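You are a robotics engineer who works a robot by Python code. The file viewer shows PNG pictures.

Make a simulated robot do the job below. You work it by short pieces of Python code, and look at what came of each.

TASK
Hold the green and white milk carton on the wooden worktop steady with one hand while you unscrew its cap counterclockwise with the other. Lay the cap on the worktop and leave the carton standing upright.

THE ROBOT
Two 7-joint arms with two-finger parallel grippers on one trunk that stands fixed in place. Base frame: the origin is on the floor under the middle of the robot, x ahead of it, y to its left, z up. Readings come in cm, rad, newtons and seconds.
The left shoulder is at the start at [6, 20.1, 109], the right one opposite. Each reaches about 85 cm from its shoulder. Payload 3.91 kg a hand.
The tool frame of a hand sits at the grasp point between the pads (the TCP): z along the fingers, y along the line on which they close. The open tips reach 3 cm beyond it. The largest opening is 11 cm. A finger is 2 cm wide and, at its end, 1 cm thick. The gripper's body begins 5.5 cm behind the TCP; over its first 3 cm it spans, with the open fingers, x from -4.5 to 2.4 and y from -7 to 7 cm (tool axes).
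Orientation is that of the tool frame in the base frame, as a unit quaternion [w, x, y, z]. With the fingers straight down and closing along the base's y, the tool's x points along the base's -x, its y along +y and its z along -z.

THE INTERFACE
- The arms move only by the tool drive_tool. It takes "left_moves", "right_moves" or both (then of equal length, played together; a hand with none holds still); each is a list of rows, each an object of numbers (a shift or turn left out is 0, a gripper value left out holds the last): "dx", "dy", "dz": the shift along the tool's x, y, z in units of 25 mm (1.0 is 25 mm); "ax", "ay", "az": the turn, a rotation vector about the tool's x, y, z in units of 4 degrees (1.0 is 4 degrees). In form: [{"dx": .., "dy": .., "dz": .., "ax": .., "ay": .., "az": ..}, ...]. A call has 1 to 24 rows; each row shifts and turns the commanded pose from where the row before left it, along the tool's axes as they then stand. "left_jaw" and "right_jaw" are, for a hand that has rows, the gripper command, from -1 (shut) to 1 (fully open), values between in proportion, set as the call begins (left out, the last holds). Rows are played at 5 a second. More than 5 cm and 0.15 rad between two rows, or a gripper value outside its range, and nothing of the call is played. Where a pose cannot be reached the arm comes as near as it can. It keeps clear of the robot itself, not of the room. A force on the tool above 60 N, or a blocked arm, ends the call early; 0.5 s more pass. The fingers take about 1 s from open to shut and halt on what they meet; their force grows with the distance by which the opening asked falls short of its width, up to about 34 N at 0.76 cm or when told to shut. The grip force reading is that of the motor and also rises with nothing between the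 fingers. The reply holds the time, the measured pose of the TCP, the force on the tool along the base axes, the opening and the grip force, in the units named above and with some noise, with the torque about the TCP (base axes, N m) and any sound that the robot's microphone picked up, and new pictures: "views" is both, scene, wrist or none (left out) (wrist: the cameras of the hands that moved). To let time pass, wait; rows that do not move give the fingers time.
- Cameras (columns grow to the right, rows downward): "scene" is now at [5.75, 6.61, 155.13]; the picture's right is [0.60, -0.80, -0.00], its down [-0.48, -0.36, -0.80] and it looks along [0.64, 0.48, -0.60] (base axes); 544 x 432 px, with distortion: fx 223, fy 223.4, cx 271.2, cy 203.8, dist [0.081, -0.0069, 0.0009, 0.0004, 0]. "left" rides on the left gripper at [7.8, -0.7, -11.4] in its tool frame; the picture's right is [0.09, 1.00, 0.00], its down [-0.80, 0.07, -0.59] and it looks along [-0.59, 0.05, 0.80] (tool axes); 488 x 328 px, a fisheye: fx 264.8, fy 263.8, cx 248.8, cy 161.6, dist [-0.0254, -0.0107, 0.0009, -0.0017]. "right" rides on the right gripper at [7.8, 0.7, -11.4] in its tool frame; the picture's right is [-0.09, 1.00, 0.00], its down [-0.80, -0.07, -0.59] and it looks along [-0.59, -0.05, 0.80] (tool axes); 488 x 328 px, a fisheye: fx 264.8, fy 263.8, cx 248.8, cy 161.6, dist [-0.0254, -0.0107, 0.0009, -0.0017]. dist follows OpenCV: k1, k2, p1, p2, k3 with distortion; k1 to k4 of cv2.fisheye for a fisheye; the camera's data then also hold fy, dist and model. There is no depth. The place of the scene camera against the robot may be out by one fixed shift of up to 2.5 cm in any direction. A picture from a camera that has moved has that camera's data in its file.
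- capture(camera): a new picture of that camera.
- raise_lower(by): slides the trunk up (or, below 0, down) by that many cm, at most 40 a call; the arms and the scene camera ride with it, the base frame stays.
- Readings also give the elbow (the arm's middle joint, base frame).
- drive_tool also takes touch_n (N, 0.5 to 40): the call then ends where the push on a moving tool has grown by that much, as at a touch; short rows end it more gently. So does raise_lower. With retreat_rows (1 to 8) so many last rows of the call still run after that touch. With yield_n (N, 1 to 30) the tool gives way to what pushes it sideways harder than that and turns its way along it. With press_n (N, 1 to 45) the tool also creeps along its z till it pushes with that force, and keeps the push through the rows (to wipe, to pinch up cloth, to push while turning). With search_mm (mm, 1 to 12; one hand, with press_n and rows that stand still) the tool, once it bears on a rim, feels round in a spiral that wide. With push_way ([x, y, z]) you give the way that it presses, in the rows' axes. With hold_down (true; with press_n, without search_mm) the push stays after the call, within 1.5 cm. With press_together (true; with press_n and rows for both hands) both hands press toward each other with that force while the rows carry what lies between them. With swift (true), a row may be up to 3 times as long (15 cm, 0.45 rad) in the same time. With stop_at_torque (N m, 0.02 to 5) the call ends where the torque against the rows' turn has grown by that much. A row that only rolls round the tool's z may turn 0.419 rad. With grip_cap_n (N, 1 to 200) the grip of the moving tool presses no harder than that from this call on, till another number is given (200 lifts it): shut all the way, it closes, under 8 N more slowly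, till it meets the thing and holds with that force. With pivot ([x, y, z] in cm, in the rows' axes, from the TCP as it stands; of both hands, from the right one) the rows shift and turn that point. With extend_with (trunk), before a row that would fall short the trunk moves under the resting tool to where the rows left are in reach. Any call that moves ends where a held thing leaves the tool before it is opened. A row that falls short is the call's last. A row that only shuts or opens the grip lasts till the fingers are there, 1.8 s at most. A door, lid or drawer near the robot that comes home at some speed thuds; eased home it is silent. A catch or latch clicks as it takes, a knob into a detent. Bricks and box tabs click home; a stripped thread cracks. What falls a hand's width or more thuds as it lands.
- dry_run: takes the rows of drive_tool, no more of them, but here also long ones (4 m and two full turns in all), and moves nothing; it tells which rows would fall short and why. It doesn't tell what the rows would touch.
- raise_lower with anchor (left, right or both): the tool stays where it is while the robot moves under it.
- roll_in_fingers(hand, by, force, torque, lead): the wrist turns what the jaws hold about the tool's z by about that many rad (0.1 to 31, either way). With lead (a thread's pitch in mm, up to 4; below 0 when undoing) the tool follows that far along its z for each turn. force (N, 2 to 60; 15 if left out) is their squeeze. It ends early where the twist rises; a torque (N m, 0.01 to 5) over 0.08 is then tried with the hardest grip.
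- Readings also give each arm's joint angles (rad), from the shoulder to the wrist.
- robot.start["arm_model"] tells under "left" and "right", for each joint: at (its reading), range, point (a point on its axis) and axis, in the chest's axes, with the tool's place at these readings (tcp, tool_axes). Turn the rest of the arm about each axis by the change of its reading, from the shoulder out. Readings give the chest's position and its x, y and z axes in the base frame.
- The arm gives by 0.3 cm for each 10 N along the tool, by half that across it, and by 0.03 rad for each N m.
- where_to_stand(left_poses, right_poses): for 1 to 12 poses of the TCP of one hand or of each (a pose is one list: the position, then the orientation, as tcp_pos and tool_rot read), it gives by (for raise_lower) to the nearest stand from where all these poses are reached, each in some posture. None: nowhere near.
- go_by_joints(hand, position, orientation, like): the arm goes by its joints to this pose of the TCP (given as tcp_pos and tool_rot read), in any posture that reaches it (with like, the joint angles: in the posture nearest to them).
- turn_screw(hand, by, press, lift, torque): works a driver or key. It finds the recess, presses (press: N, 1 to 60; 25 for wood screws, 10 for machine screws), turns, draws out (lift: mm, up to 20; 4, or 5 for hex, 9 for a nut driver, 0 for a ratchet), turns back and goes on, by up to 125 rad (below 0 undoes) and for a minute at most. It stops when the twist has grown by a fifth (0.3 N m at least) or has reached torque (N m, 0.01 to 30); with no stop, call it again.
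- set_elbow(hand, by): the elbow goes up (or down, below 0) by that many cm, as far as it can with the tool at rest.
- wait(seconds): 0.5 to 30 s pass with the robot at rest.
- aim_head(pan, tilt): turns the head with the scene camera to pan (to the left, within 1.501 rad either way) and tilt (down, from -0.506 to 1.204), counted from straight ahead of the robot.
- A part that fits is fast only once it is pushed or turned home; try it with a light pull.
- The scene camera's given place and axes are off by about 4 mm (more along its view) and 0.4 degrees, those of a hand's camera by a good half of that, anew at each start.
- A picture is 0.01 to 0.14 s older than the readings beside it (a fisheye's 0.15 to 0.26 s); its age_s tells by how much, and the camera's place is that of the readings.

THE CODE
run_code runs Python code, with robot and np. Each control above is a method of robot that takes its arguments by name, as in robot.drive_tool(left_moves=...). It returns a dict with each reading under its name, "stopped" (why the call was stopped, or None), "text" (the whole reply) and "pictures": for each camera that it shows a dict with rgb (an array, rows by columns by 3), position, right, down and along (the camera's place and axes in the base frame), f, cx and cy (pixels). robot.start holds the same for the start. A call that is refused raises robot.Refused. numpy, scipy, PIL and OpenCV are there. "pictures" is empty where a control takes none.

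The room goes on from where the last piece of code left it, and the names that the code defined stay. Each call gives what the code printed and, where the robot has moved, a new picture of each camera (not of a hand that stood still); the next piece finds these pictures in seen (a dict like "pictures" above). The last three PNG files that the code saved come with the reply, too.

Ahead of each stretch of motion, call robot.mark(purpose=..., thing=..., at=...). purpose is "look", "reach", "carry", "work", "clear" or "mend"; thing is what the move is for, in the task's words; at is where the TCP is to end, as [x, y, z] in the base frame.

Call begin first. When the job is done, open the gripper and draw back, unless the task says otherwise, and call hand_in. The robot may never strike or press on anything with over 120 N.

Request:
begin()

```text
The code runs in /workdir/runs/start0.
clock: 0.0
left_tcp_pos: [28.71, 34.16, 130.35]
left_tool_rot: [-0.001, 0.0, 1.0, 0.0]
left_wrist_force: [-0.1, 0.6, -0.5]
left_wrist_torque: [0.01, 0.02, -0.03]
left_opening: 11.01
left_grasp_force: 0.1
left_joint angles: [1.169, -0.347, 0.763, 1.405, -0.084, 1.845, -0.449]
left_elbow: [1.58, 21.23, 142.27]
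right_tcp_pos: [37.74, 0.13, 121.34]
right_tool_rot: [-0.001, -0.001, 1.0, 0.0]
right_wrist_force: [0.6, -0.2, 0.1]
right_wrist_torque: [0.01, -0.01, -0.02]
right_opening: 11.02
right_grasp_force: 0.1
right_joint angles: [-1.253, 0.489, -0.731, 1.393, 0.023, 1.56, 0.548]
right_elbow: [11.0, -16.19, 142.21]
trunk travel left (down, up): [-53.4, 5.6]
chest position: [0.16, 0.1, 109.06]
chest axes: [[1.0, 0.0004, -0.001], [-0.0004, 1.0, -0.0006], [0.001, 0.0006, 1.0]]
head pan, tilt: [0.648, 0.646]
at 0 s; pictures: scene, right, left
```

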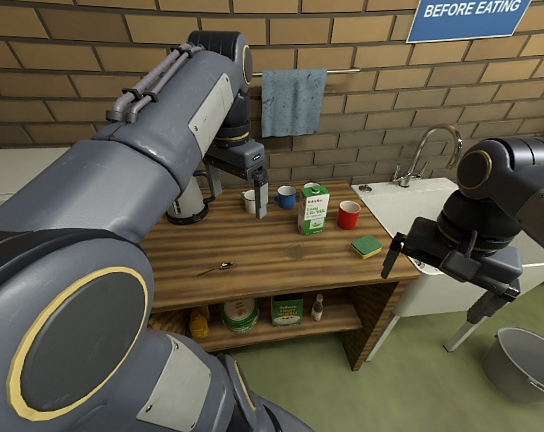

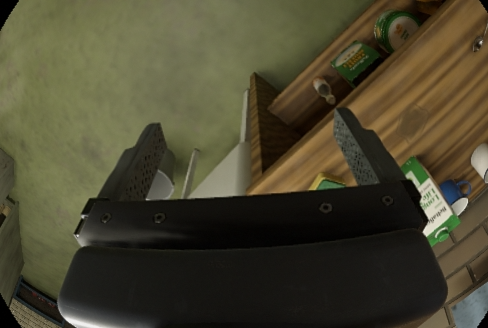

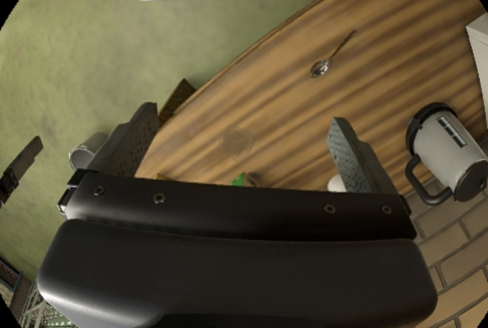

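```python
import cv2, json
from PIL import Image
from scipy.spatial.transform import Rotation as Rot
s=robot.start
print(s.keys())
for k,p in s['pictures'].items():
    print(k,{a:(b if a!='rgb' else b.shape) for a,b in p.items()})
print(s['arm_model'])
def save(p,name,box=None,sc=3):
    im=p['rgb']
    if box: im=im[box[1]:box[3],box[0]:box[2]]
    im=cv2.resize(np.ascontiguousarray(im),None,fx=sc,fy=sc,interpolation=cv2.INTER_CUBIC)
    Image.fromarray(im).save(name)
save(s['pictures']['scene'],'a.png',(230,160,410,290),6)
save(s['pictures']['right'],'b.png',(360,120,488,260),6)
save(s['pictures']['scene'],'c.png',None,2.5)
```

```text
dict_keys(['stopped', 'text', 'clock', 'left_tcp_pos', 'left_tool_rot', 'left_wrist_force', 'left_wrist_torque', 'left_opening', 'left_grasp_force', 'left_joint angles', 'left_elbow', 'right_tcp_pos', 'right_tool_rot', 'right_wrist_force', 'right_wrist_torque', 'right_opening', 'right_grasp_force', 'right_joint angles', 'right_elbow', 'trunk travel left (down, up)', 'chest position', 'chest axes', 'head pan, tilt', 'pictures', 'arm_model'])
scene {'position': array([  5.75,   6.61, 155.13]), 'right': array([ 6.038e-01, -7.971e-01, -1.000e-04]), 'down': array([-0.4803, -0.3638, -0.7981]), 'along': array([ 0.6362,  0.4819, -0.6025]), 'f': 223.0, 'cx': 271.2, 'cy': 203.8, 'fy': 223.4, 'dist': array([ 0.081 , -0.0069,  0.0009,  0.0004,  0.    ]), 'model': 'radial', 'age_s': 0.046, 'rgb': (432, 544, 3)}
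right {'position': array([ 29.85,   0.76, 132.79]), 'right': array([ 0.0854,  0.9963, -0.0013]), 'down': array([ 0.8011, -0.0679,  0.5947]), 'along': array([ 0.5924, -0.0519, -0.804 ]), 'f': 264.8, 'cx': 248.8, 'cy': 161.6, 'fy': 263.8, 'dist': array([-0.0254, -0.0107,  0.0009, -0.0017]), 'model': 'fisheye', 'age_s': 0.178, 'rgb': (328, 488, 3)}
left {'position': array([ 20.83,  33.46, 141.81]), 'right': array([-0.0887,  0.9961, -0.0019]), 'down': array([0.8021, 0.0726, 0.5928]), 'along': array([ 0.5906,  0.0511, -0.8054]), 'f': 264.8, 'cx': 248.8, 'cy': 161.6, 'fy': 263.8, 'dist': array([-0.0254, -0.0107,  0.0009, -0.0017]), 'model': 'fisheye', 'age_s': 0.202, 'rgb': (328, 488, 3)}
{'left': {'at': [1.1685, -0.34802, 0.76236, 1.40551, -0.08412, 1.84551, -0.44785], 'range': [[-2.25147, 2.25147], [-1.46608, 2.05949], [-2.56563, 2.56563], [0.03491, 2.6529], [-2.86234, 2.86234], [-2.00713, 2.00713], [-3.00197, 3.00197]], 'point': [[5.91, 14.56, -15.08], [5.89, 20.07, 0.04], [4.53, 20.34, 10.09], [1.35, 20.98, 33.52], [10.01, 25.14, 36.24], [28.41, 33.99, 42.02], [28.41, 33.99, 35.02]], 'axis': [[-0.0009, 0.3423, 0.9396], [-0.9201, 0.3678, -0.1349], [0.1345, -0.0269, -0.9906], [-0.4113, 0.908, -0.0805], [-0.8672, -0.4169, -0.2724], [-0.4334, 0.9012, 0.0003], [-0.0009, -0.0007, 1.0]], 'slides': [False, False, False, False, False, False, False], 'tcp': [28.42, 34.0, 21.52], 'tool_axes': [[-1.0, -0.0003, -0.0009], [-0.0003, 1.0, 0.0007], [0.0009, 0.0007, -1.0]]}, 'right': {'at': [-1.25245, 0.48887, -0.73182, 1.39312, 0.02269, 1.56102, 0.54803], 'range': [[-2.25147, 2.25147], [-1.46608, 2.05949], [-2.56563, 2.56563], [0.03491, 2.6529], [-2.86234, 2.86234], [-2.00713, 2.00713], [-3.00197, 3.00197]], 'point': [[5.91, -14.68, -15.1], [5.89, -20.21, 0.01], [7.38, -19.04, 9.98], [10.83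, -16.3, 33.22], [19.35, -11.1, 33.14], [37.45, -0.03, 32.96], [37.46, -0.02, 25.96]], 'axis': [[0.0009, 0.3435, -0.9392], [-0.9498, 0.294, 0.1066], [0.1461, 0.1156, 0.9825], [-0.5218, 0.8528, -0.0227], [0.8531, 0.5218, -0.0083], [-0.5218, 0.8531, 0.0], [0.0013, 0.0007, -1.0]], 'slides': [False, False, False, False, False, False, False], 'tcp': [37.47, -0.01, 12.46], 'tool_axes': [[-1.0, -0.0009, -0.0013], [-0.0009, 1.0, 0.0007], [0.0013, 0.0007, -1.0]]}}
at 0 s; pictures: a.png, b.png, c.png
```

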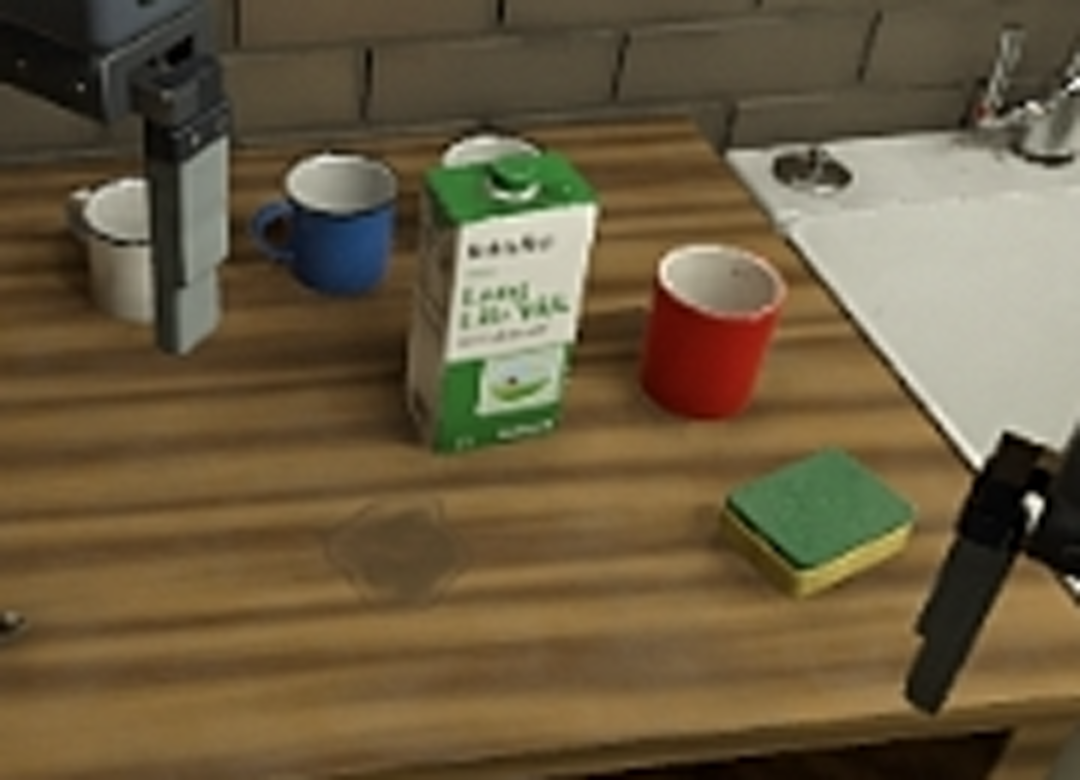

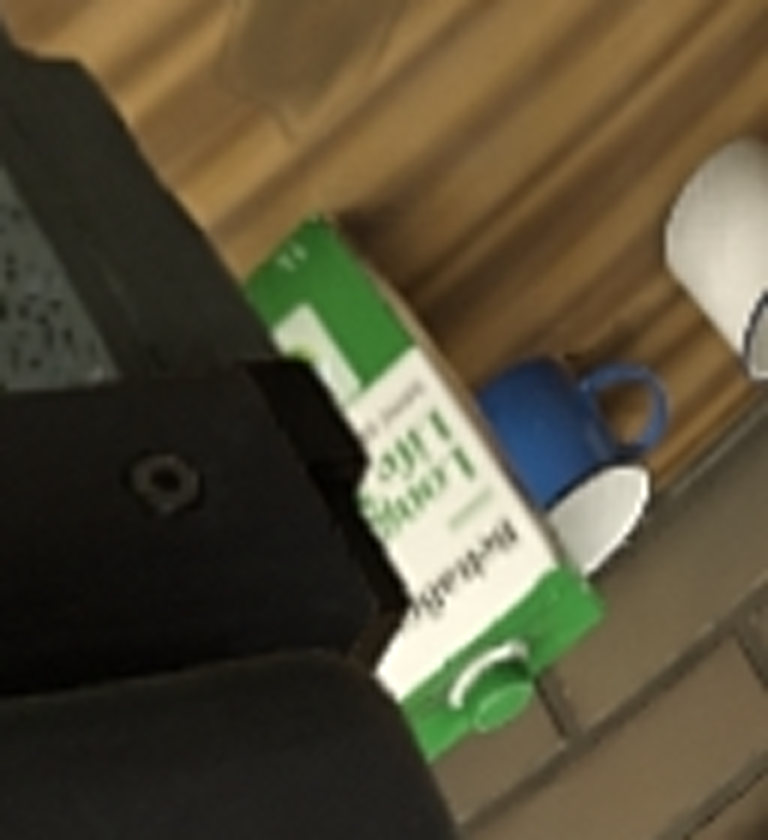

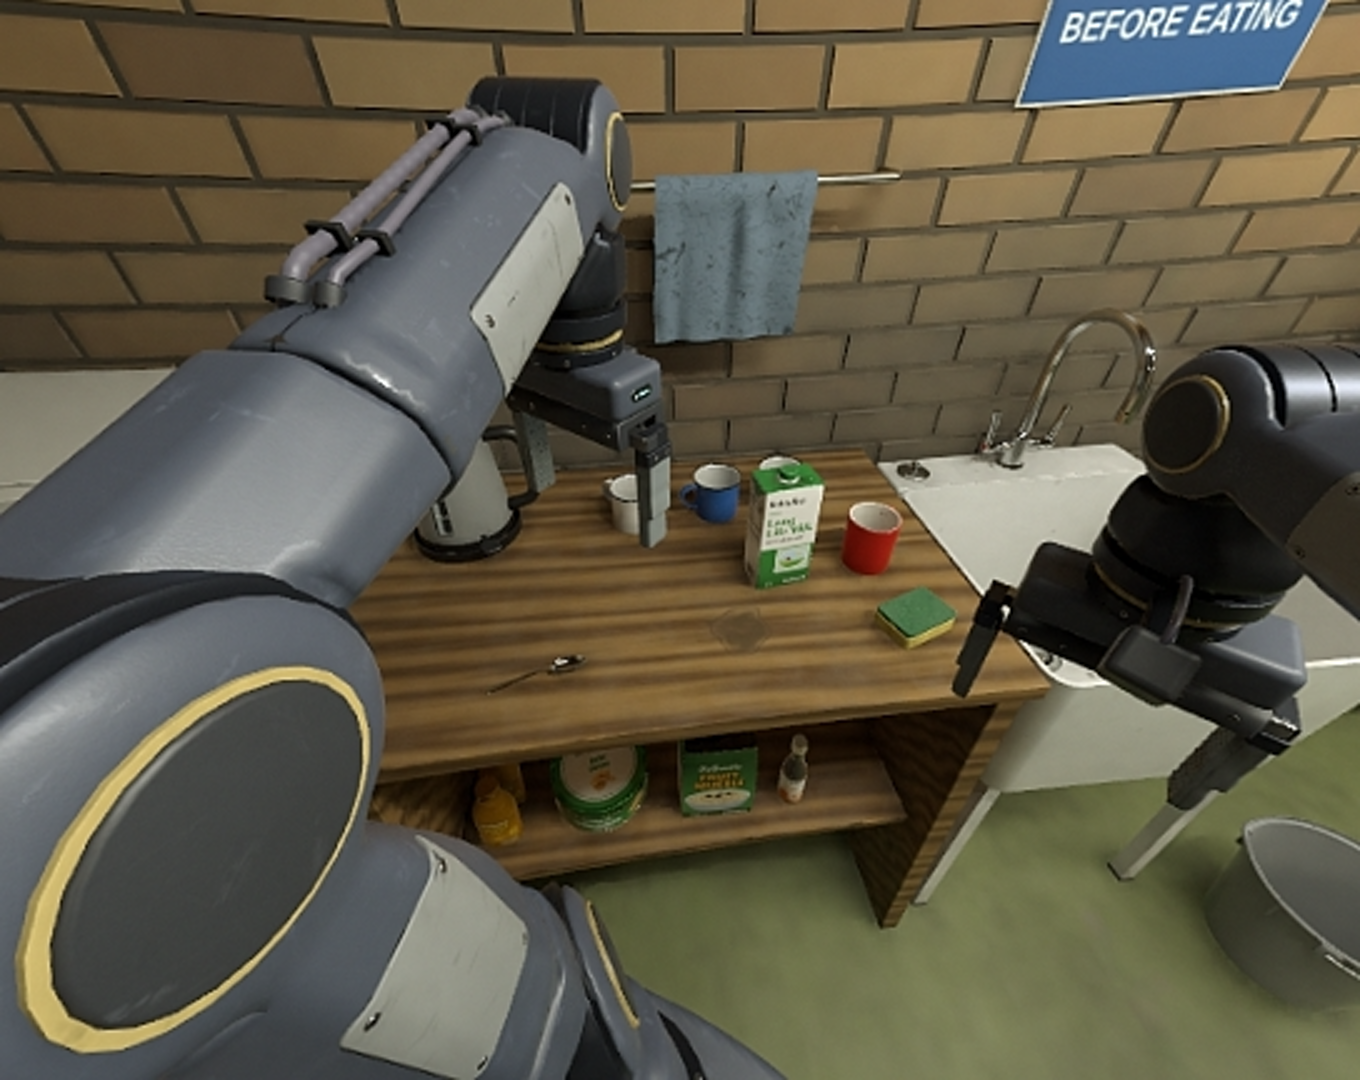

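```python
def K(p): return np.array([[p['f'],0,p['cx']],[0,p['fy'],p['cy']],[0,0,1.]])
def Rc(p):
    R=np.array([p['right'],p['down'],p['along']]).T
    U,S,Vt=np.linalg.svd(R); return U@Vt
def ray(p,u,v):
    pt=np.array([[[u,v]]],float)
    if p['model']=='fisheye': x=cv2.fisheye.undistortPoints(pt,K(p),np.array(p['dist']))[0,0]
    else: x=cv2.undistortPointsIter(pt,K(p),np.array(p['dist']),None,None,(cv2.TERM_CRITERIA_COUNT|cv2.TERM_CRITERIA_EPS,50,1e-9))[0,0]
    d=Rc(p)@np.array([x[0],x[1],1.]); return np.array(p['position'],float),d/np.linalg.norm(d)
def proj(p,X):
    X=np.atleast_2d(np.array(X,float)); Xc=(X-p['position'])@Rc(p)
    if p['model']=='fisheye': uv=cv2.fisheye.projectPoints(Xc[:,None],np.zeros(3),np.zeros(3),K(p),np.array(p['dist']))[0]
    else: uv=cv2.projectPoints(Xc[:,None],np.zeros(3),np.zeros(3),K(p),np.array(p['dist']))[0]
    return uv.reshape(-1,2)
def tri(rs):
    A=np.zeros((3,3));b=np.zeros(3)
    for o,d in rs:
        M=np.eye(3)-np.outer(d,d);A+=M;b+=M@o
    X=np.linalg.solve(A,b)
    return X,[round(float(np.linalg.norm(np.cross(X-o,d))),2) for o,d in rs]
def onz(p,u,v,z):
    o,d=ray(p,u,v); return o+d*(z-o[2])/d[2]
def avg(cam,n=6):
    ps=[robot.capture(camera=cam)['pictures'][cam] for i in range(n)]
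    p=dict(ps[-1]); p['rgb']=np.clip(np.mean([q['rgb'].astype(float) for q in ps],0)+.5,0,255).astype(np.uint8)
    for k in ['position','right','down','along']: p[k]=np.mean([q[k] for q in ps],0)
    return p
np.set_printoptions(precision=2,suppress=True)
S0=avg('scene');R0=avg('right');L0=avg('left')
def zoom(p,name,box,sc=10,pts=None,step=10):
    im=p['rgb'][box[1]:box[3],box[0]:box[2]]
    im=cv2.resize(np.ascontiguousarray(im),None,fx=sc,fy=sc,interpolation=cv2.INTER_CUBIC)
    f=lambda u,v:(int(round((u-box[0]+.5)*sc)),int(round((v-box[1]+.5)*sc)))
    for u in range((box[0]//step+1)*step,box[2],step):
        x,_=f(u,0);cv2.line(im,(x,0),(x,8),(255,255,0),1);cv2.putText(im,str(u),(x-12,20),0,.4,(255,255,0),1)
    for v in range((box[1]//step+1)*step,box[3],step):
        _,y=f(0,v);cv2.line(im,(0,y),(8,y),(255,255,0),1);cv2.putText(im,str(v),(10,y+4),0,.4,(255,255,0),1)
    if pts is not None:
        for u,v in pts: cv2.circle(im,f(u,v),2,(255,0,255),-1)
    Image.fromarray(im).save(name)
zoom(S0,'a.png',(285,175,345,245),14)
zoom(R0,'b.png',(390,148,478,255),10)
zoom(L0,'c.png',(200,100,290,195),10)
```

```text
at 0 s; pictures: a.png, b.png, c.png
```

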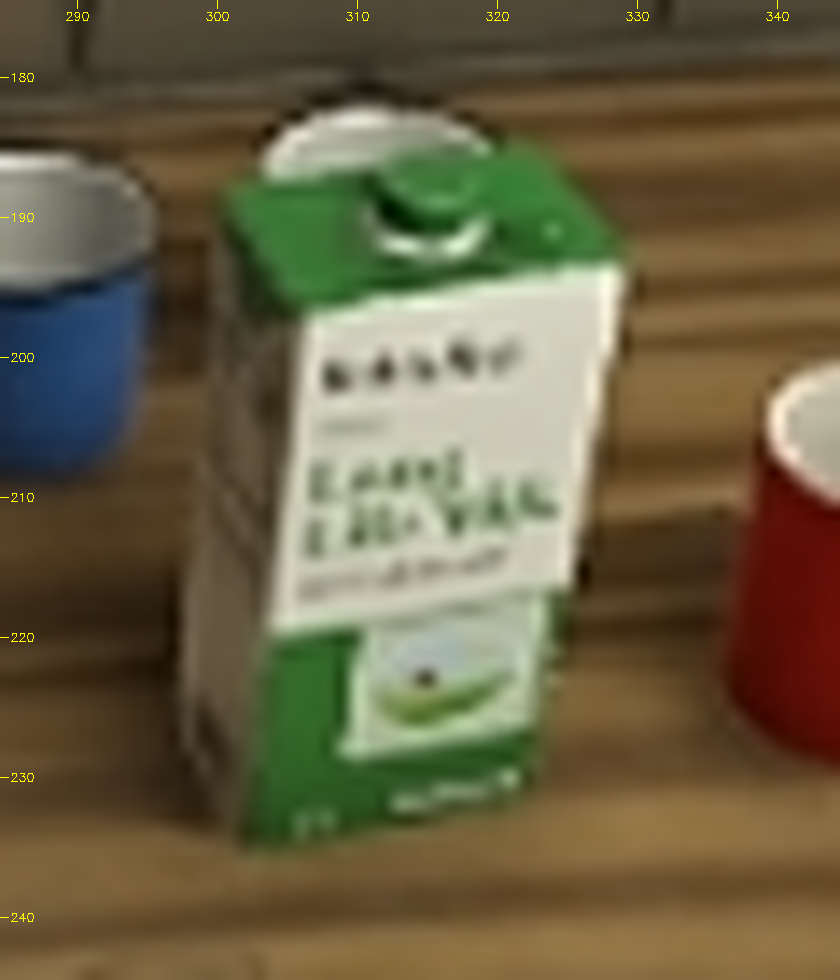

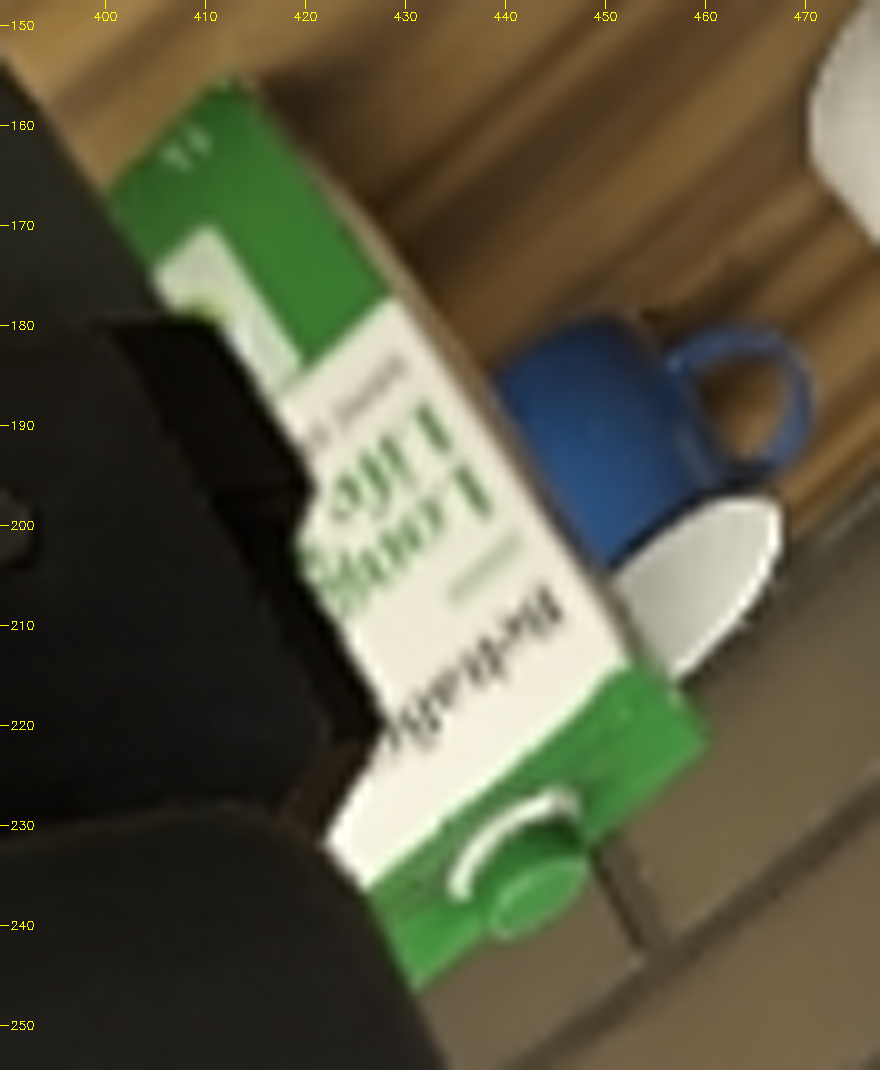

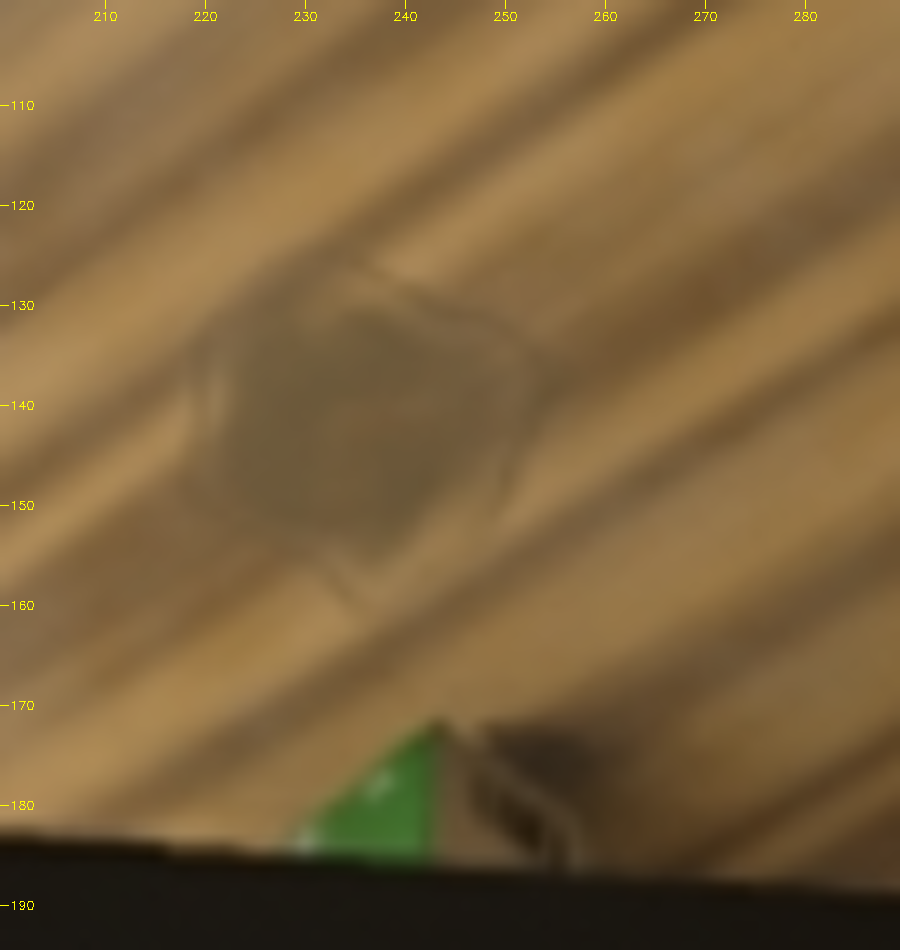

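```python
bl={'S':(301.8,235.6),'R':(413.0,154.5),'L':(243.5,171.3)}
P={'S':S0,'R':R0,'L':L0}
def T(d): return tri([ray(P[k],*v) for k,v in d.items()])
print(T(bl)); 
for a in ['SR','SL','RL']: print(a,T({k:bl[k] for k in a}))
print('capTop',T({'S':(315.3,187.4),'R':(443.4,237.3)}))
print('topFL',T({'S':(306.3,197),'R':(452.8,213.2)}))
print('topBL',T({'S':(300.3,188),'R':(460.5,221.5)}))
print('midFL',T({'S':(303.6,220),'R':(429,177.2)}))
print('stain',T({'S':(296,252),'L':(235.5,142),'R':(412,123)}))
print('spoon',T({'S':(227,265),'L':(319.5,69),'R':(479,43)}))
```

```text
(array([62.53, 35.41, 90.71]), [1.34, 0.43, 0.94])
SR (array([61.4 , 34.15, 92.76]), [0.81, 0.81])
SL (array([62.74, 35.44, 90.79]), [1.14, 1.14])
RL (array([62.35, 35.71, 89.86]), [0.23, 0.23])
capTop (array([ 67.8 ,  34.59, 111.34]), [0.9, 0.9])
topFL (array([ 62.36,  34.87, 110.08]), [0.91, 0.91])
topBL (array([ 66.08,  39.56, 109.94]), [0.96, 0.96])
midFL (array([ 62.03,  34.56, 100.  ]), [0.87, 0.87])
stain (array([54.27, 32.88, 90.51]), [1.27, 0.99, 0.34])
spoon (array([34.13, 47.89, 92.35]), [1.2, 0.85, 0.61])
at 0 s; pictures: none, as the robot has not moved
```

```python
def Rq(q): return Rot.from_quat([q[1],q[2],q[3],q[0]]).as_matrix()
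def qR(R):
    q=Rot.from_matrix(R).as_quat(); return [float(q[3]),float(q[0]),float(q[1]),float(q[2])]
def tips(r,h):
    R=Rq(r[h+'_tool_rot']);p=np.array(r[h+'_tcp_pos']);w=r[h+'_opening']/2
    return np.array([p+R@np.array([x,sg*(w+t),3]) for sg in(-1,1) for x in(-1,1) for t in (0,1)])
pl=proj(S0,tips(s,'left'));pr=proj(S0,tips(s,'right'))
print(pl,pr)
zoom(S0,'a.png',(195,160,285,230),12,pl)
zoom(S0,'b.png',(370,225,510,335),8,pr)
zoom(L0,'c.png',(0,0,488,328),2,proj(L0,tips(s,'left')),50)
```

```text
[[254.92 217.7 ]
 [258.96 219.79]
 [247.88 223.33]
 [251.97 225.55]
 [215.62 197.46]
 [212.45 195.83]
 [208.22 201.89]
 [205.03 200.18]] [[458.65 317.8 ]
 [467.09 322.15]
 [457.78 328.44]
 [466.54 333.15]
 [382.3  278.54]
 [376.58 275.6 ]
 [379.14 286.22]
 [373.28 283.09]]
at 0 s; pictures: a.png, b.png, c.png
```

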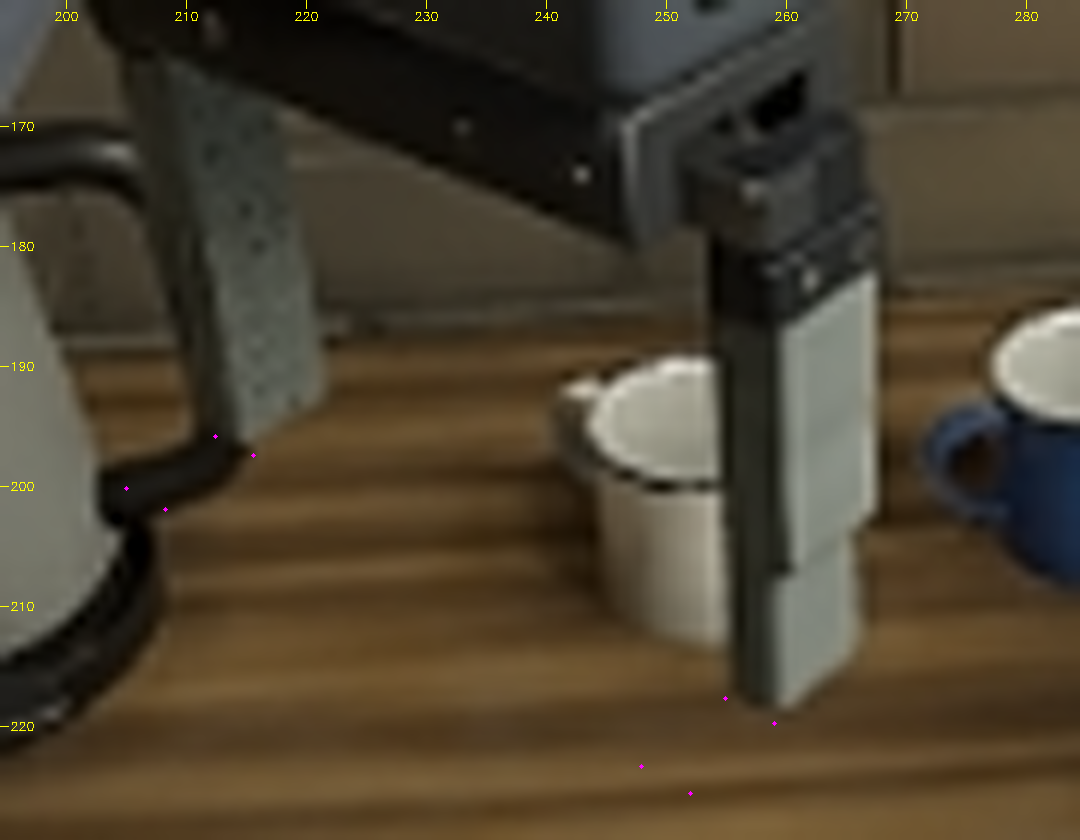

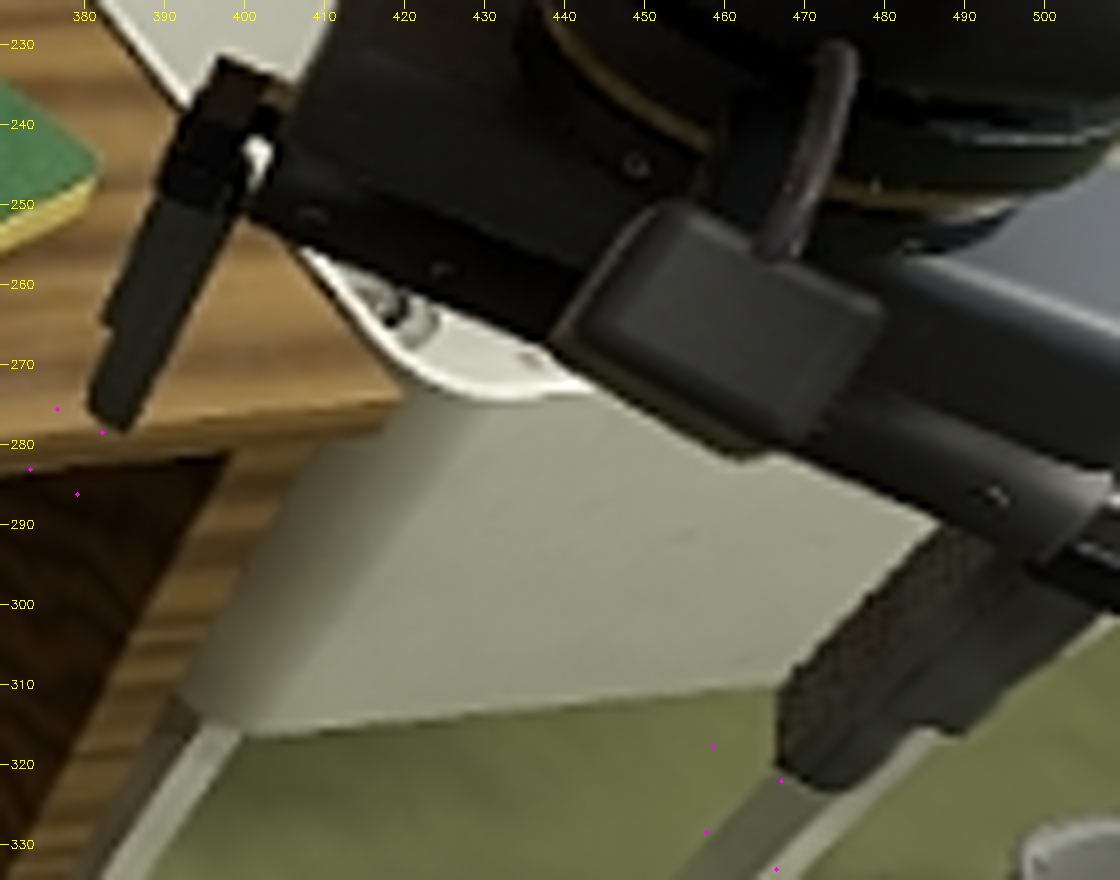

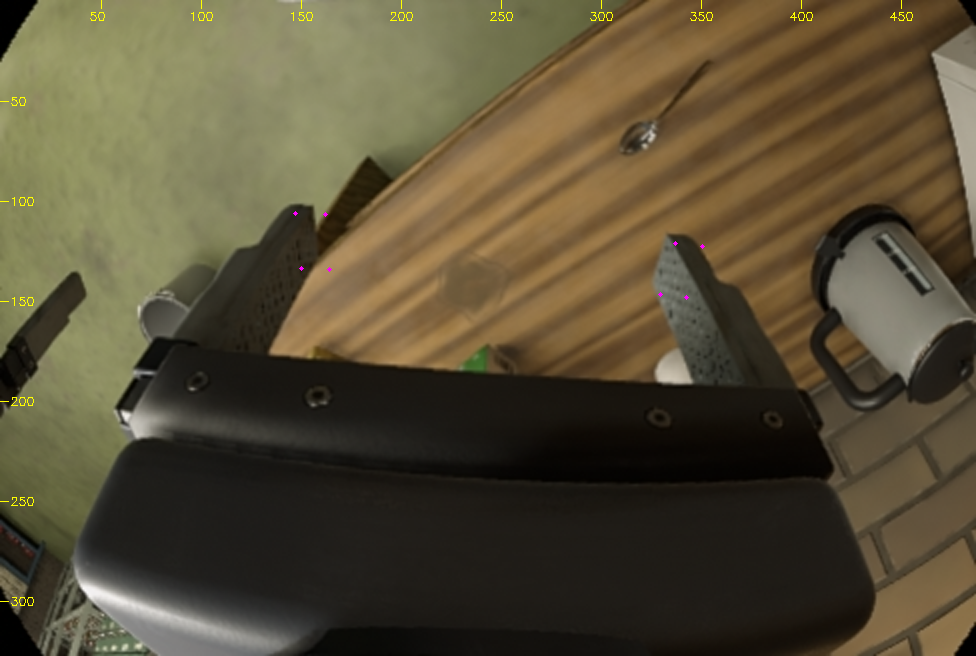

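```python
from scipy.optimize import least_squares
tl=tips(s,'left');tr=tips(s,'right')
obs=[(tl[3],(259.7,218.8)),(tl[1],(266,213.3)),(tl[2],(255.5,216.8)),(tl[4],(221.8,192)),(tl[6],(214,196.7)),
(tr[6],(385.3,279)),(tr[7],(380.2,276)),(tr[2],(466.5,320.5)),(tr[3],(474.5,324)),(tr[0],(466.8,310)),(np.array([62.35,35.71,89.86]),bl['S'])]
def adj(p,x):
    q=dict(p);q['position']=np.array(p['position'])+x[:3]
    Rr=Rot.from_rotvec(x[3:6]).as_matrix()
    for k in['right','down','along']: q[k]=Rr@np.array(p[k])
    return q
def res(x):
    q=adj(S0,x)
    return np.concatenate([(proj(q,X)[0]-uv)/.7 for X,uv in obs]+[x[3:]/0.005,x[:3]/2])
f=least_squares(res,np.zeros(6));xs=f.x;print(xs[:3],np.degrees(xs[3:]),f.fun)
S=adj(S0,xs);P['S']=S
print('bl',T(bl))
print('capTop',T({'S':(315.3,187.4),'R':(443.4,237.3)}))
print('topFL',T({'S':(306.3,197),'R':(452.8,213.2)}))
print('topBL',T({'S':(300.3,188),'R':(460.5,221.5)}))
print('midFL',T({'S':(303.6,220),'R':(429,177.2)}))
print('stain',T({'S':(296,252),'L':(235.5,142),'R':(412,123)}))
print('spoon',T({'S':(227,265),'L':(319.5,69),'R':(479,43)}))
```

```text
[-1.37  0.65 -0.79] [-0.08  0.18 -0.09] [-0.73  0.27 -0.11  0.17 -0.68  0.06  0.02 -0.21  0.9  -0.79  1.26  0.29
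  0.06  0.25 -0.77 -0.75  0.47  0.74 -0.34 -0.48  0.14  0.91 -0.3   0.63
 -0.31 -0.68  0.32 -0.4 ]
bl (array([62.35, 35.74, 89.97]), [0.16, 0.17, 0.3])
capTop (array([ 68.06,  35.47, 110.17]), [0.01, 0.01])
topFL (array([ 62.81,  35.99, 108.67]), [0.04, 0.04])
topBL (array([ 66.48,  40.67, 108.64]), [0.08, 0.08])
midFL (array([63.05, 36.12, 97.72]), [0.03, 0.03])
stain (array([54.11, 33.25, 89.64]), [0.16, 0.35, 0.26])
spoon (array([33.85, 48.64, 91.16]), [0.18, 0.15, 0.07])
at 0 s; pictures: none, as the robot has not moved
```

```python
zt=108.65
for n,uv in dict(FL=(306.3,197),BL=(300.3,188),FR=(329.5,193.2),BR=(322,184.7)).items(): print(n,onz(S,*uv,zt))
for n,uv in dict(FL=(301.8,235.6),BL=(297.3,226.5),FR=(322.5,231.5),edgeR=(420,274),edgeL=(152,310),backR=(345,180),backL=(200,188)).items(): print(n,onz(S,*uv,90))
def top(p,z,name,x0=10,x1=110,y0=-10,y1=100,sc=9):
    ys=np.arange(y1,y0,-1/sc);xs_=np.arange(x1,x0,-1/sc)
    Y,X=np.meshgrid(ys,xs_)
    uv=proj(p,np.stack([X.ravel(),Y.ravel(),np.full(X.size,z)],1)).reshape(*X.shape,2).astype(np.float32)
    im=cv2.remap(p['rgb'],uv[...,0],uv[...,1],cv2.INTER_CUBIC)
    st=10 if sc<20 else 2
    for x in range(int(np.ceil(x0/st)*st),int(x1)+1,st):
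        r=int((x1-x)*sc);cv2.line(im,(0,r),(im.shape[1],r),(255,255,0),1);cv2.putText(im,'x%d'%x,(2,r-2),0,.45,(255,255,0),1)
    for y in range(int(np.ceil(y0/st)*st),int(y1)+1,st):
        c=int((y1-y)*sc);cv2.line(im,(c,0),(c,im.shape[0]),(255,255,0),1);cv2.putText(im,'y%d'%y,(c+2,12),0,.45,(255,255,0),1)
    Image.fromarray(im).save(name)
top(S,90,'a.png'); top(S,zt,'b.png',58,78,26,46,40)
```

```text
FL [ 62.9   36.02 108.65]
BL [ 66.59  40.69 108.65]
FR [ 69.91  30.58 108.65]
BR [ 73.45  35.31 108.65]
FL [62.51 35.86 90.  ]
BL [65.94 40.08 90.  ]
FR [69.61 30.37 90.  ]
edgeR [70.98 -3.52 90.  ]
edgeL [11.23 55.36 90.  ]
backR [113.41  38.97  90.  ]
backL [60.4  96.13 90.  ]
at 0 s; pictures: a.png, b.png
```

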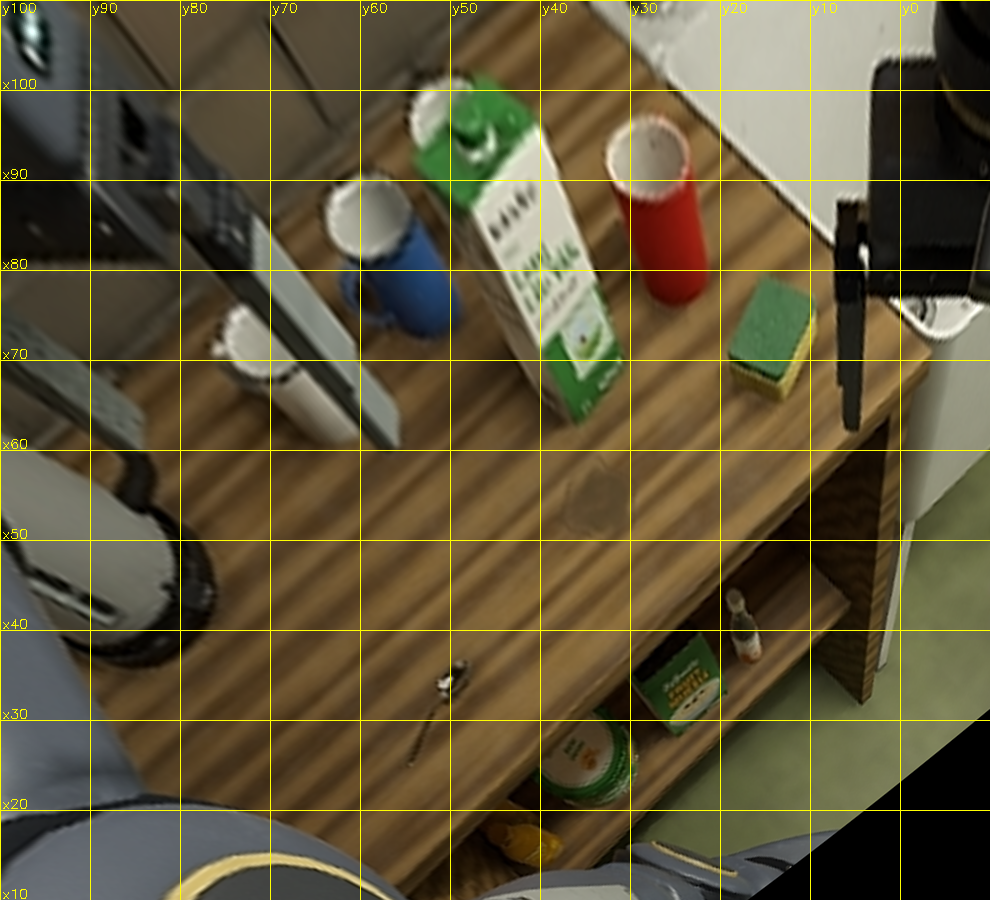

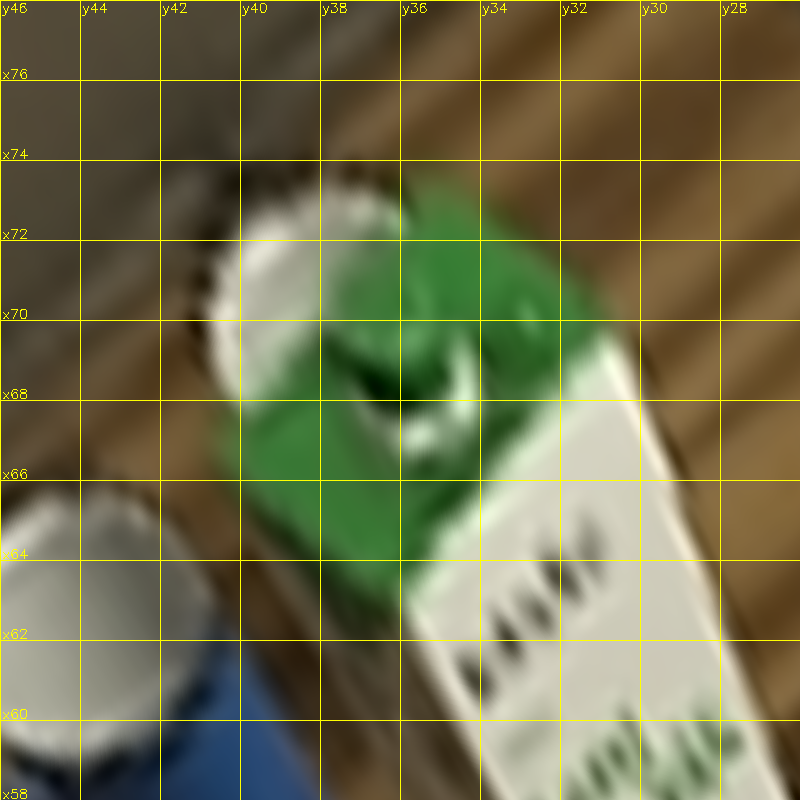

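```python
C=np.array([68.15,35.6]);yawn=np.radians(52.3)
n=np.array([np.cos(yawn),np.sin(yawn),0]);u=np.array([n[1],-n[0],0]);up=np.array([0,0,1.])
def Rside(dirv,pitch,camup=False):
    z=dirv*np.cos(pitch)-up*np.sin(pitch); x=-(up*np.cos(pitch)+dirv*np.sin(pitch))
    if camup:x=-x
    return np.array([x,np.cross(z,x),z]).T
def Rdown(yaw): return Rot.from_euler('z',yaw).as_matrix()@np.diag([-1.,1,-1])
def pose(p,R): return [float(a) for a in p]+qR(R)
for d in [0,1,2,3,4]:
    p=np.r_[C,112]-d*np.array([.95,.31,0])
    r=robot.where_to_stand(left_poses=[pose(p,Rdown(0.3))]); print(d,r['text'])
for pit in [0,10,20]:
  for back in [0,1.5]:
    p=np.r_[C,101]-back*n
    r=robot.where_to_stand(right_poses=[pose(p,Rside(n,np.radians(pit)))]); print(pit,back,r['text'])
am=s['arm_model']
for h in am:
    pt=np.array(am[h]['point']);print(np.linalg.norm(pt[3]-pt[1]),np.linalg.norm(pt[5]-pt[3]),np.linalg.norm(pt[5]-am[h]['tcp']))
```

```text
0 by: None
1 by: None
2 by: None
3 by: None
4 by: None
0 0 by: None
0 1.5 by: None
10 0 by: None
10 1.5 by: None
20 0 by: None
20 1.5 by: None
33.79867009217967 31.205026838636112 20.500004878048202
33.802304655156284 31.1994374949293 20.500019512185837
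at 0 s; pictures: scene
```

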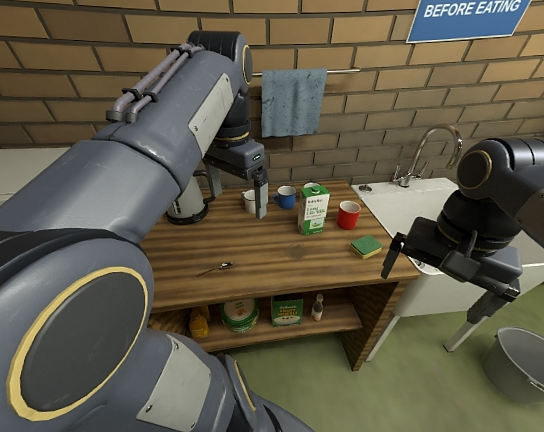

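```python
def rows_to(p0,R0_,p1,R1_,N):
    rv=Rot.from_matrix(R0_.T@R1_).as_rotvec()
    return rows_path([(p0+(p1-p0)*i/N,R0_@Rot.from_rotvec(rv*i/N).as_matrix()) for i in range(N+1)])
def rows_path(ps):
    out=[]
    for (pa,Ra),(pb,Rb) in zip(ps[:-1],ps[1:]):
        d=Ra.T@(pb-pa)/2.5;a=np.degrees(Rot.from_matrix(Ra.T@Rb).as_rotvec())/4
        out.append(dict(zip(['dx','dy','dz','ax','ay','az'],map(float,np.r_[d,a]))))
    return out
def cur(r,h): return np.array(r[h+'_tcp_pos'],float),Rq(r[h+'_tool_rot'])
for d in [5,6,7,8,10,12,15]:
    p=np.r_[C,112]-d*np.array([.95,.31,0])
    r=robot.where_to_stand(left_poses=[pose(p,Rdown(0.3))]); print(d,r['text'])
for pit in [10]:
  for back in [2,3,4,5,6,8,10]:
    p=np.r_[C,101]-back*n
    r=robot.where_to_stand(right_poses=[pose(p,Rside(n,np.radians(pit)))]); print(pit,back,r['text'])
print(robot.dry_run(left_moves=rows_to(*cur(s,'left'),np.r_[C,112],Rdown(.3),12))['text'])
print(robot.dry_run(right_moves=rows_to(*cur(s,'right'),np.r_[C,101],Rside(n,np.radians(10)),20))['text'])
```

```text
5 by: None
6 by: None
7 by: 0.0
8 by: 0.0
10 by: 0.0
12 by: 0.0
15 by: 0.0
10 2 by: None
10 3 by: 0.0
10 4 by: 0.0
10 5 by: 0.0
10 6 by: 0.0
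10 8 by: 0.0
10 10 by: 0.0
left hand would fall short: row 11, 12 (row 11: joint 4 at its end (1 is at the shoulder); short by 0.7 cm and 0.0 rad; no clear posture reaches the last pose from here; it does with the tool turned by [0.157, -0.506, 0.0] rad about the base axes; with extend_with the robot looks for a place from which the rows are in reach)
every row is in reach
at 0 s; pictures: scene
```

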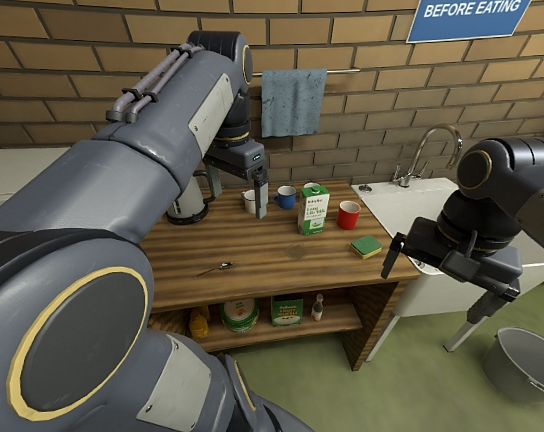

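```python
def ease(N,ramp=3):
    v=np.array([min(1,(i+.7)/ramp,(N-i-.3)/ramp) for i in range(N)]);return np.r_[0,np.cumsum(v)/v.sum()]
def path(p0,R0_,p1,R1_,N,ramp=3):
    rv=Rot.from_matrix(R0_.T@R1_).as_rotvec()
    return [(p0+(p1-p0)*t,R0_@Rot.from_rotvec(rv*t).as_matrix()) for t in ease(N,ramp)]
def show(r):
    print('stopped',r['stopped'],'clock',r['clock'])
    for h in['left','right']:
        print(h,*[(k,r[h+'_'+k]) for k in['tcp_pos','tool_rot','wrist_force','wrist_torque','opening','grasp_force','joint angles','elbow'] if h+'_'+k in r])
    print(r.get('chest position'),r.get('trunk travel left (down, up)'))
pit=np.radians(15);RR=Rside(n,pit)
G=np.r_[C,101.5]-0.6*n
pre=G-RR[:,2]*8.5
robot.mark(purpose='reach',thing='milk carton',at=[float(a) for a in G])
r=robot.raise_lower(by=5.5);show(r)
Lh=np.array([60.3,33.6,120.]);RLh=Rdown(-2.1)
lm=rows_path(path(*cur(r,'left'),Lh,RLh,18));rm=rows_path(path(*cur(r,'right'),pre,RR,18))
print(robot.dry_run(left_moves=lm,right_moves=rm)['text'])
mv=-3.7*np.array([.97,.243,0])
def chain(ps,Ns):
    out=[]
    for a,b,N in zip(ps[:-1],ps[1:],Ns): out+=rows_to(*a,*b,N)
    return out
Lg=np.r_[C,112]+mv
Ns=[10,2,1,2,2,2,1]
l2=chain([cur(r,'left'),(Lh,RLh),(Lh,RLh),(Lh,RLh),(Lg,Rdown(-2.4)),(Lg,Rdown(0.3)),(Lg,Rdown(3.0)),(Lg+up*2.5,Rdown(3.0))],Ns)
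r2=chain([cur(r,'right'),(pre,RR),(G,RR)]+[(G+mv,RR)]*5,Ns)
print(robot.dry_run(left_moves=l2,right_moves=r2)['text'])
```

```text
stopped None clock 1.3
left ('tcp_pos', [28.79, 34.09, 135.95]) ('tool_rot', [-0.001, 0.0, 1.0, -0.001]) ('wrist_force', [-0.4, 0.0, 0.5]) ('wrist_torque', [0.01, 0.0, 0.01]) ('opening', 11.01) ('grasp_force', 0.0) ('joint angles', [1.171, -0.349, 0.763, 1.405, -0.082, 1.848, -0.449]) ('elbow', [1.54, 21.1, 147.89])
right ('tcp_pos', [37.67, 0.1, 126.73]) ('tool_rot', [-0.001, -0.001, 1.0, -0.001]) ('wrist_force', [-0.5, 0.4, 0.0]) ('wrist_torque', [-0.02, -0.03, 0.01]) ('opening', 11.02) ('grasp_force', 0.1) ('joint angles', [-1.251, 0.49, -0.731, 1.393, 0.023, 1.562, 0.546]) ('elbow', [11.09, -16.06, 147.55])
[0.12, 0.03, 114.36] [-58.9, 0.1]
every row is in reach
every row is in reach
at 1 s; pictures: scene, right, left
```

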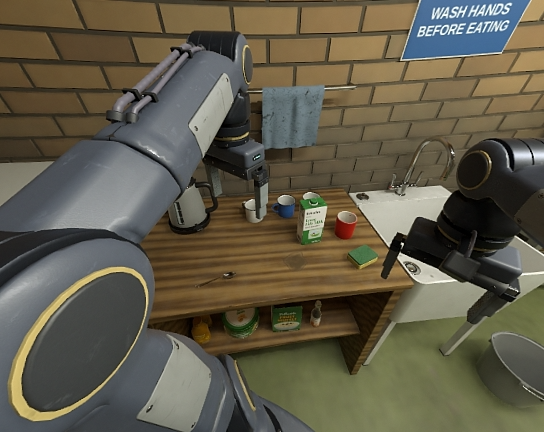

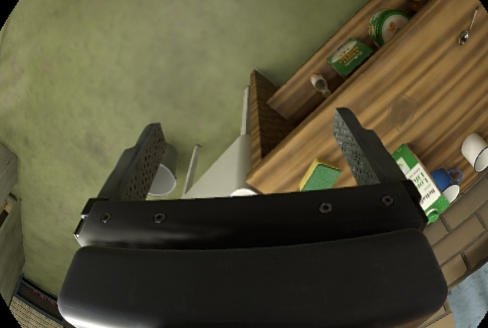

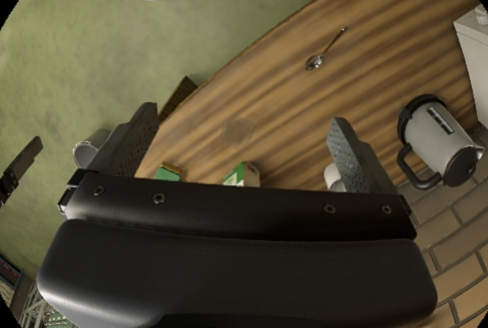

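```python
S1=adj(avg('scene'),xs);R1=avg('right');L1=avg('left')
robot.mark(purpose='reach',thing='milk carton',at=[float(a) for a in G])
r=robot.drive_tool(left_moves=lm,right_moves=rm,left_jaw=-0.1,right_jaw=1);show(r)
S2=adj(avg('scene'),xs);R2=avg('right');L2=avg('left')
def box(C,n,w=8.9,d=5.9,z0=90,z1=108.65):
    u=np.array([n[1],-n[0],0]);return np.array([np.r_[C,z]+a*u*w/2+b*n*d/2 for z in(z0,z1) for a in(-1,1) for b in(-1,1)]+[np.r_[C,110.3]])
zoom(L2,'a.png',(0,0,488,328),3,proj(L2,np.r_[box(C,n),tips(r,'left')]),50)
zoom(R2,'b.png',(0,0,488,328),3,proj(R2,np.r_[box(C,n),tips(r,'right')]),50)
zoom(S2,'c.png',(250,150,390,280),7,proj(S2,box(C,n)),10)
```

```text
stopped None clock 5.3
left ('tcp_pos', [60.03, 33.91, 120.02]) ('tool_rot', [-0.001, 0.867, 0.498, 0.003]) ('wrist_force', [-0.2, 0.5, -0.1]) ('wrist_torque', [-0.05, -0.02, -0.01]) ('opening', 5.03) ('grasp_force', 0.0) ('joint angles', [0.38, 0.871, 1.004, 0.681, -1.093, 1.864, -2.0]) ('elbow', [29.76, 36.67, 131.58])
right ('tcp_pos', [62.88, 28.77, 103.82]) ('tool_rot', [0.548, -0.351, 0.711, 0.268]) ('wrist_force', [0.0, -0.1, -0.3]) ('wrist_torque', [0.01, 0.03, 0.01]) ('opening', 11.02) ('grasp_force', 0.1) ('joint angles', [-0.459, 1.363, 0.237, 1.086, -0.464, -0.316, -0.164]) ('elbow', [35.62, -8.85, 126.18])
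[0.3, 0.11, 114.45] [-58.9, 0.1]
at 5 s; pictures: scene, right, left, a.png, b.png, c.png
```

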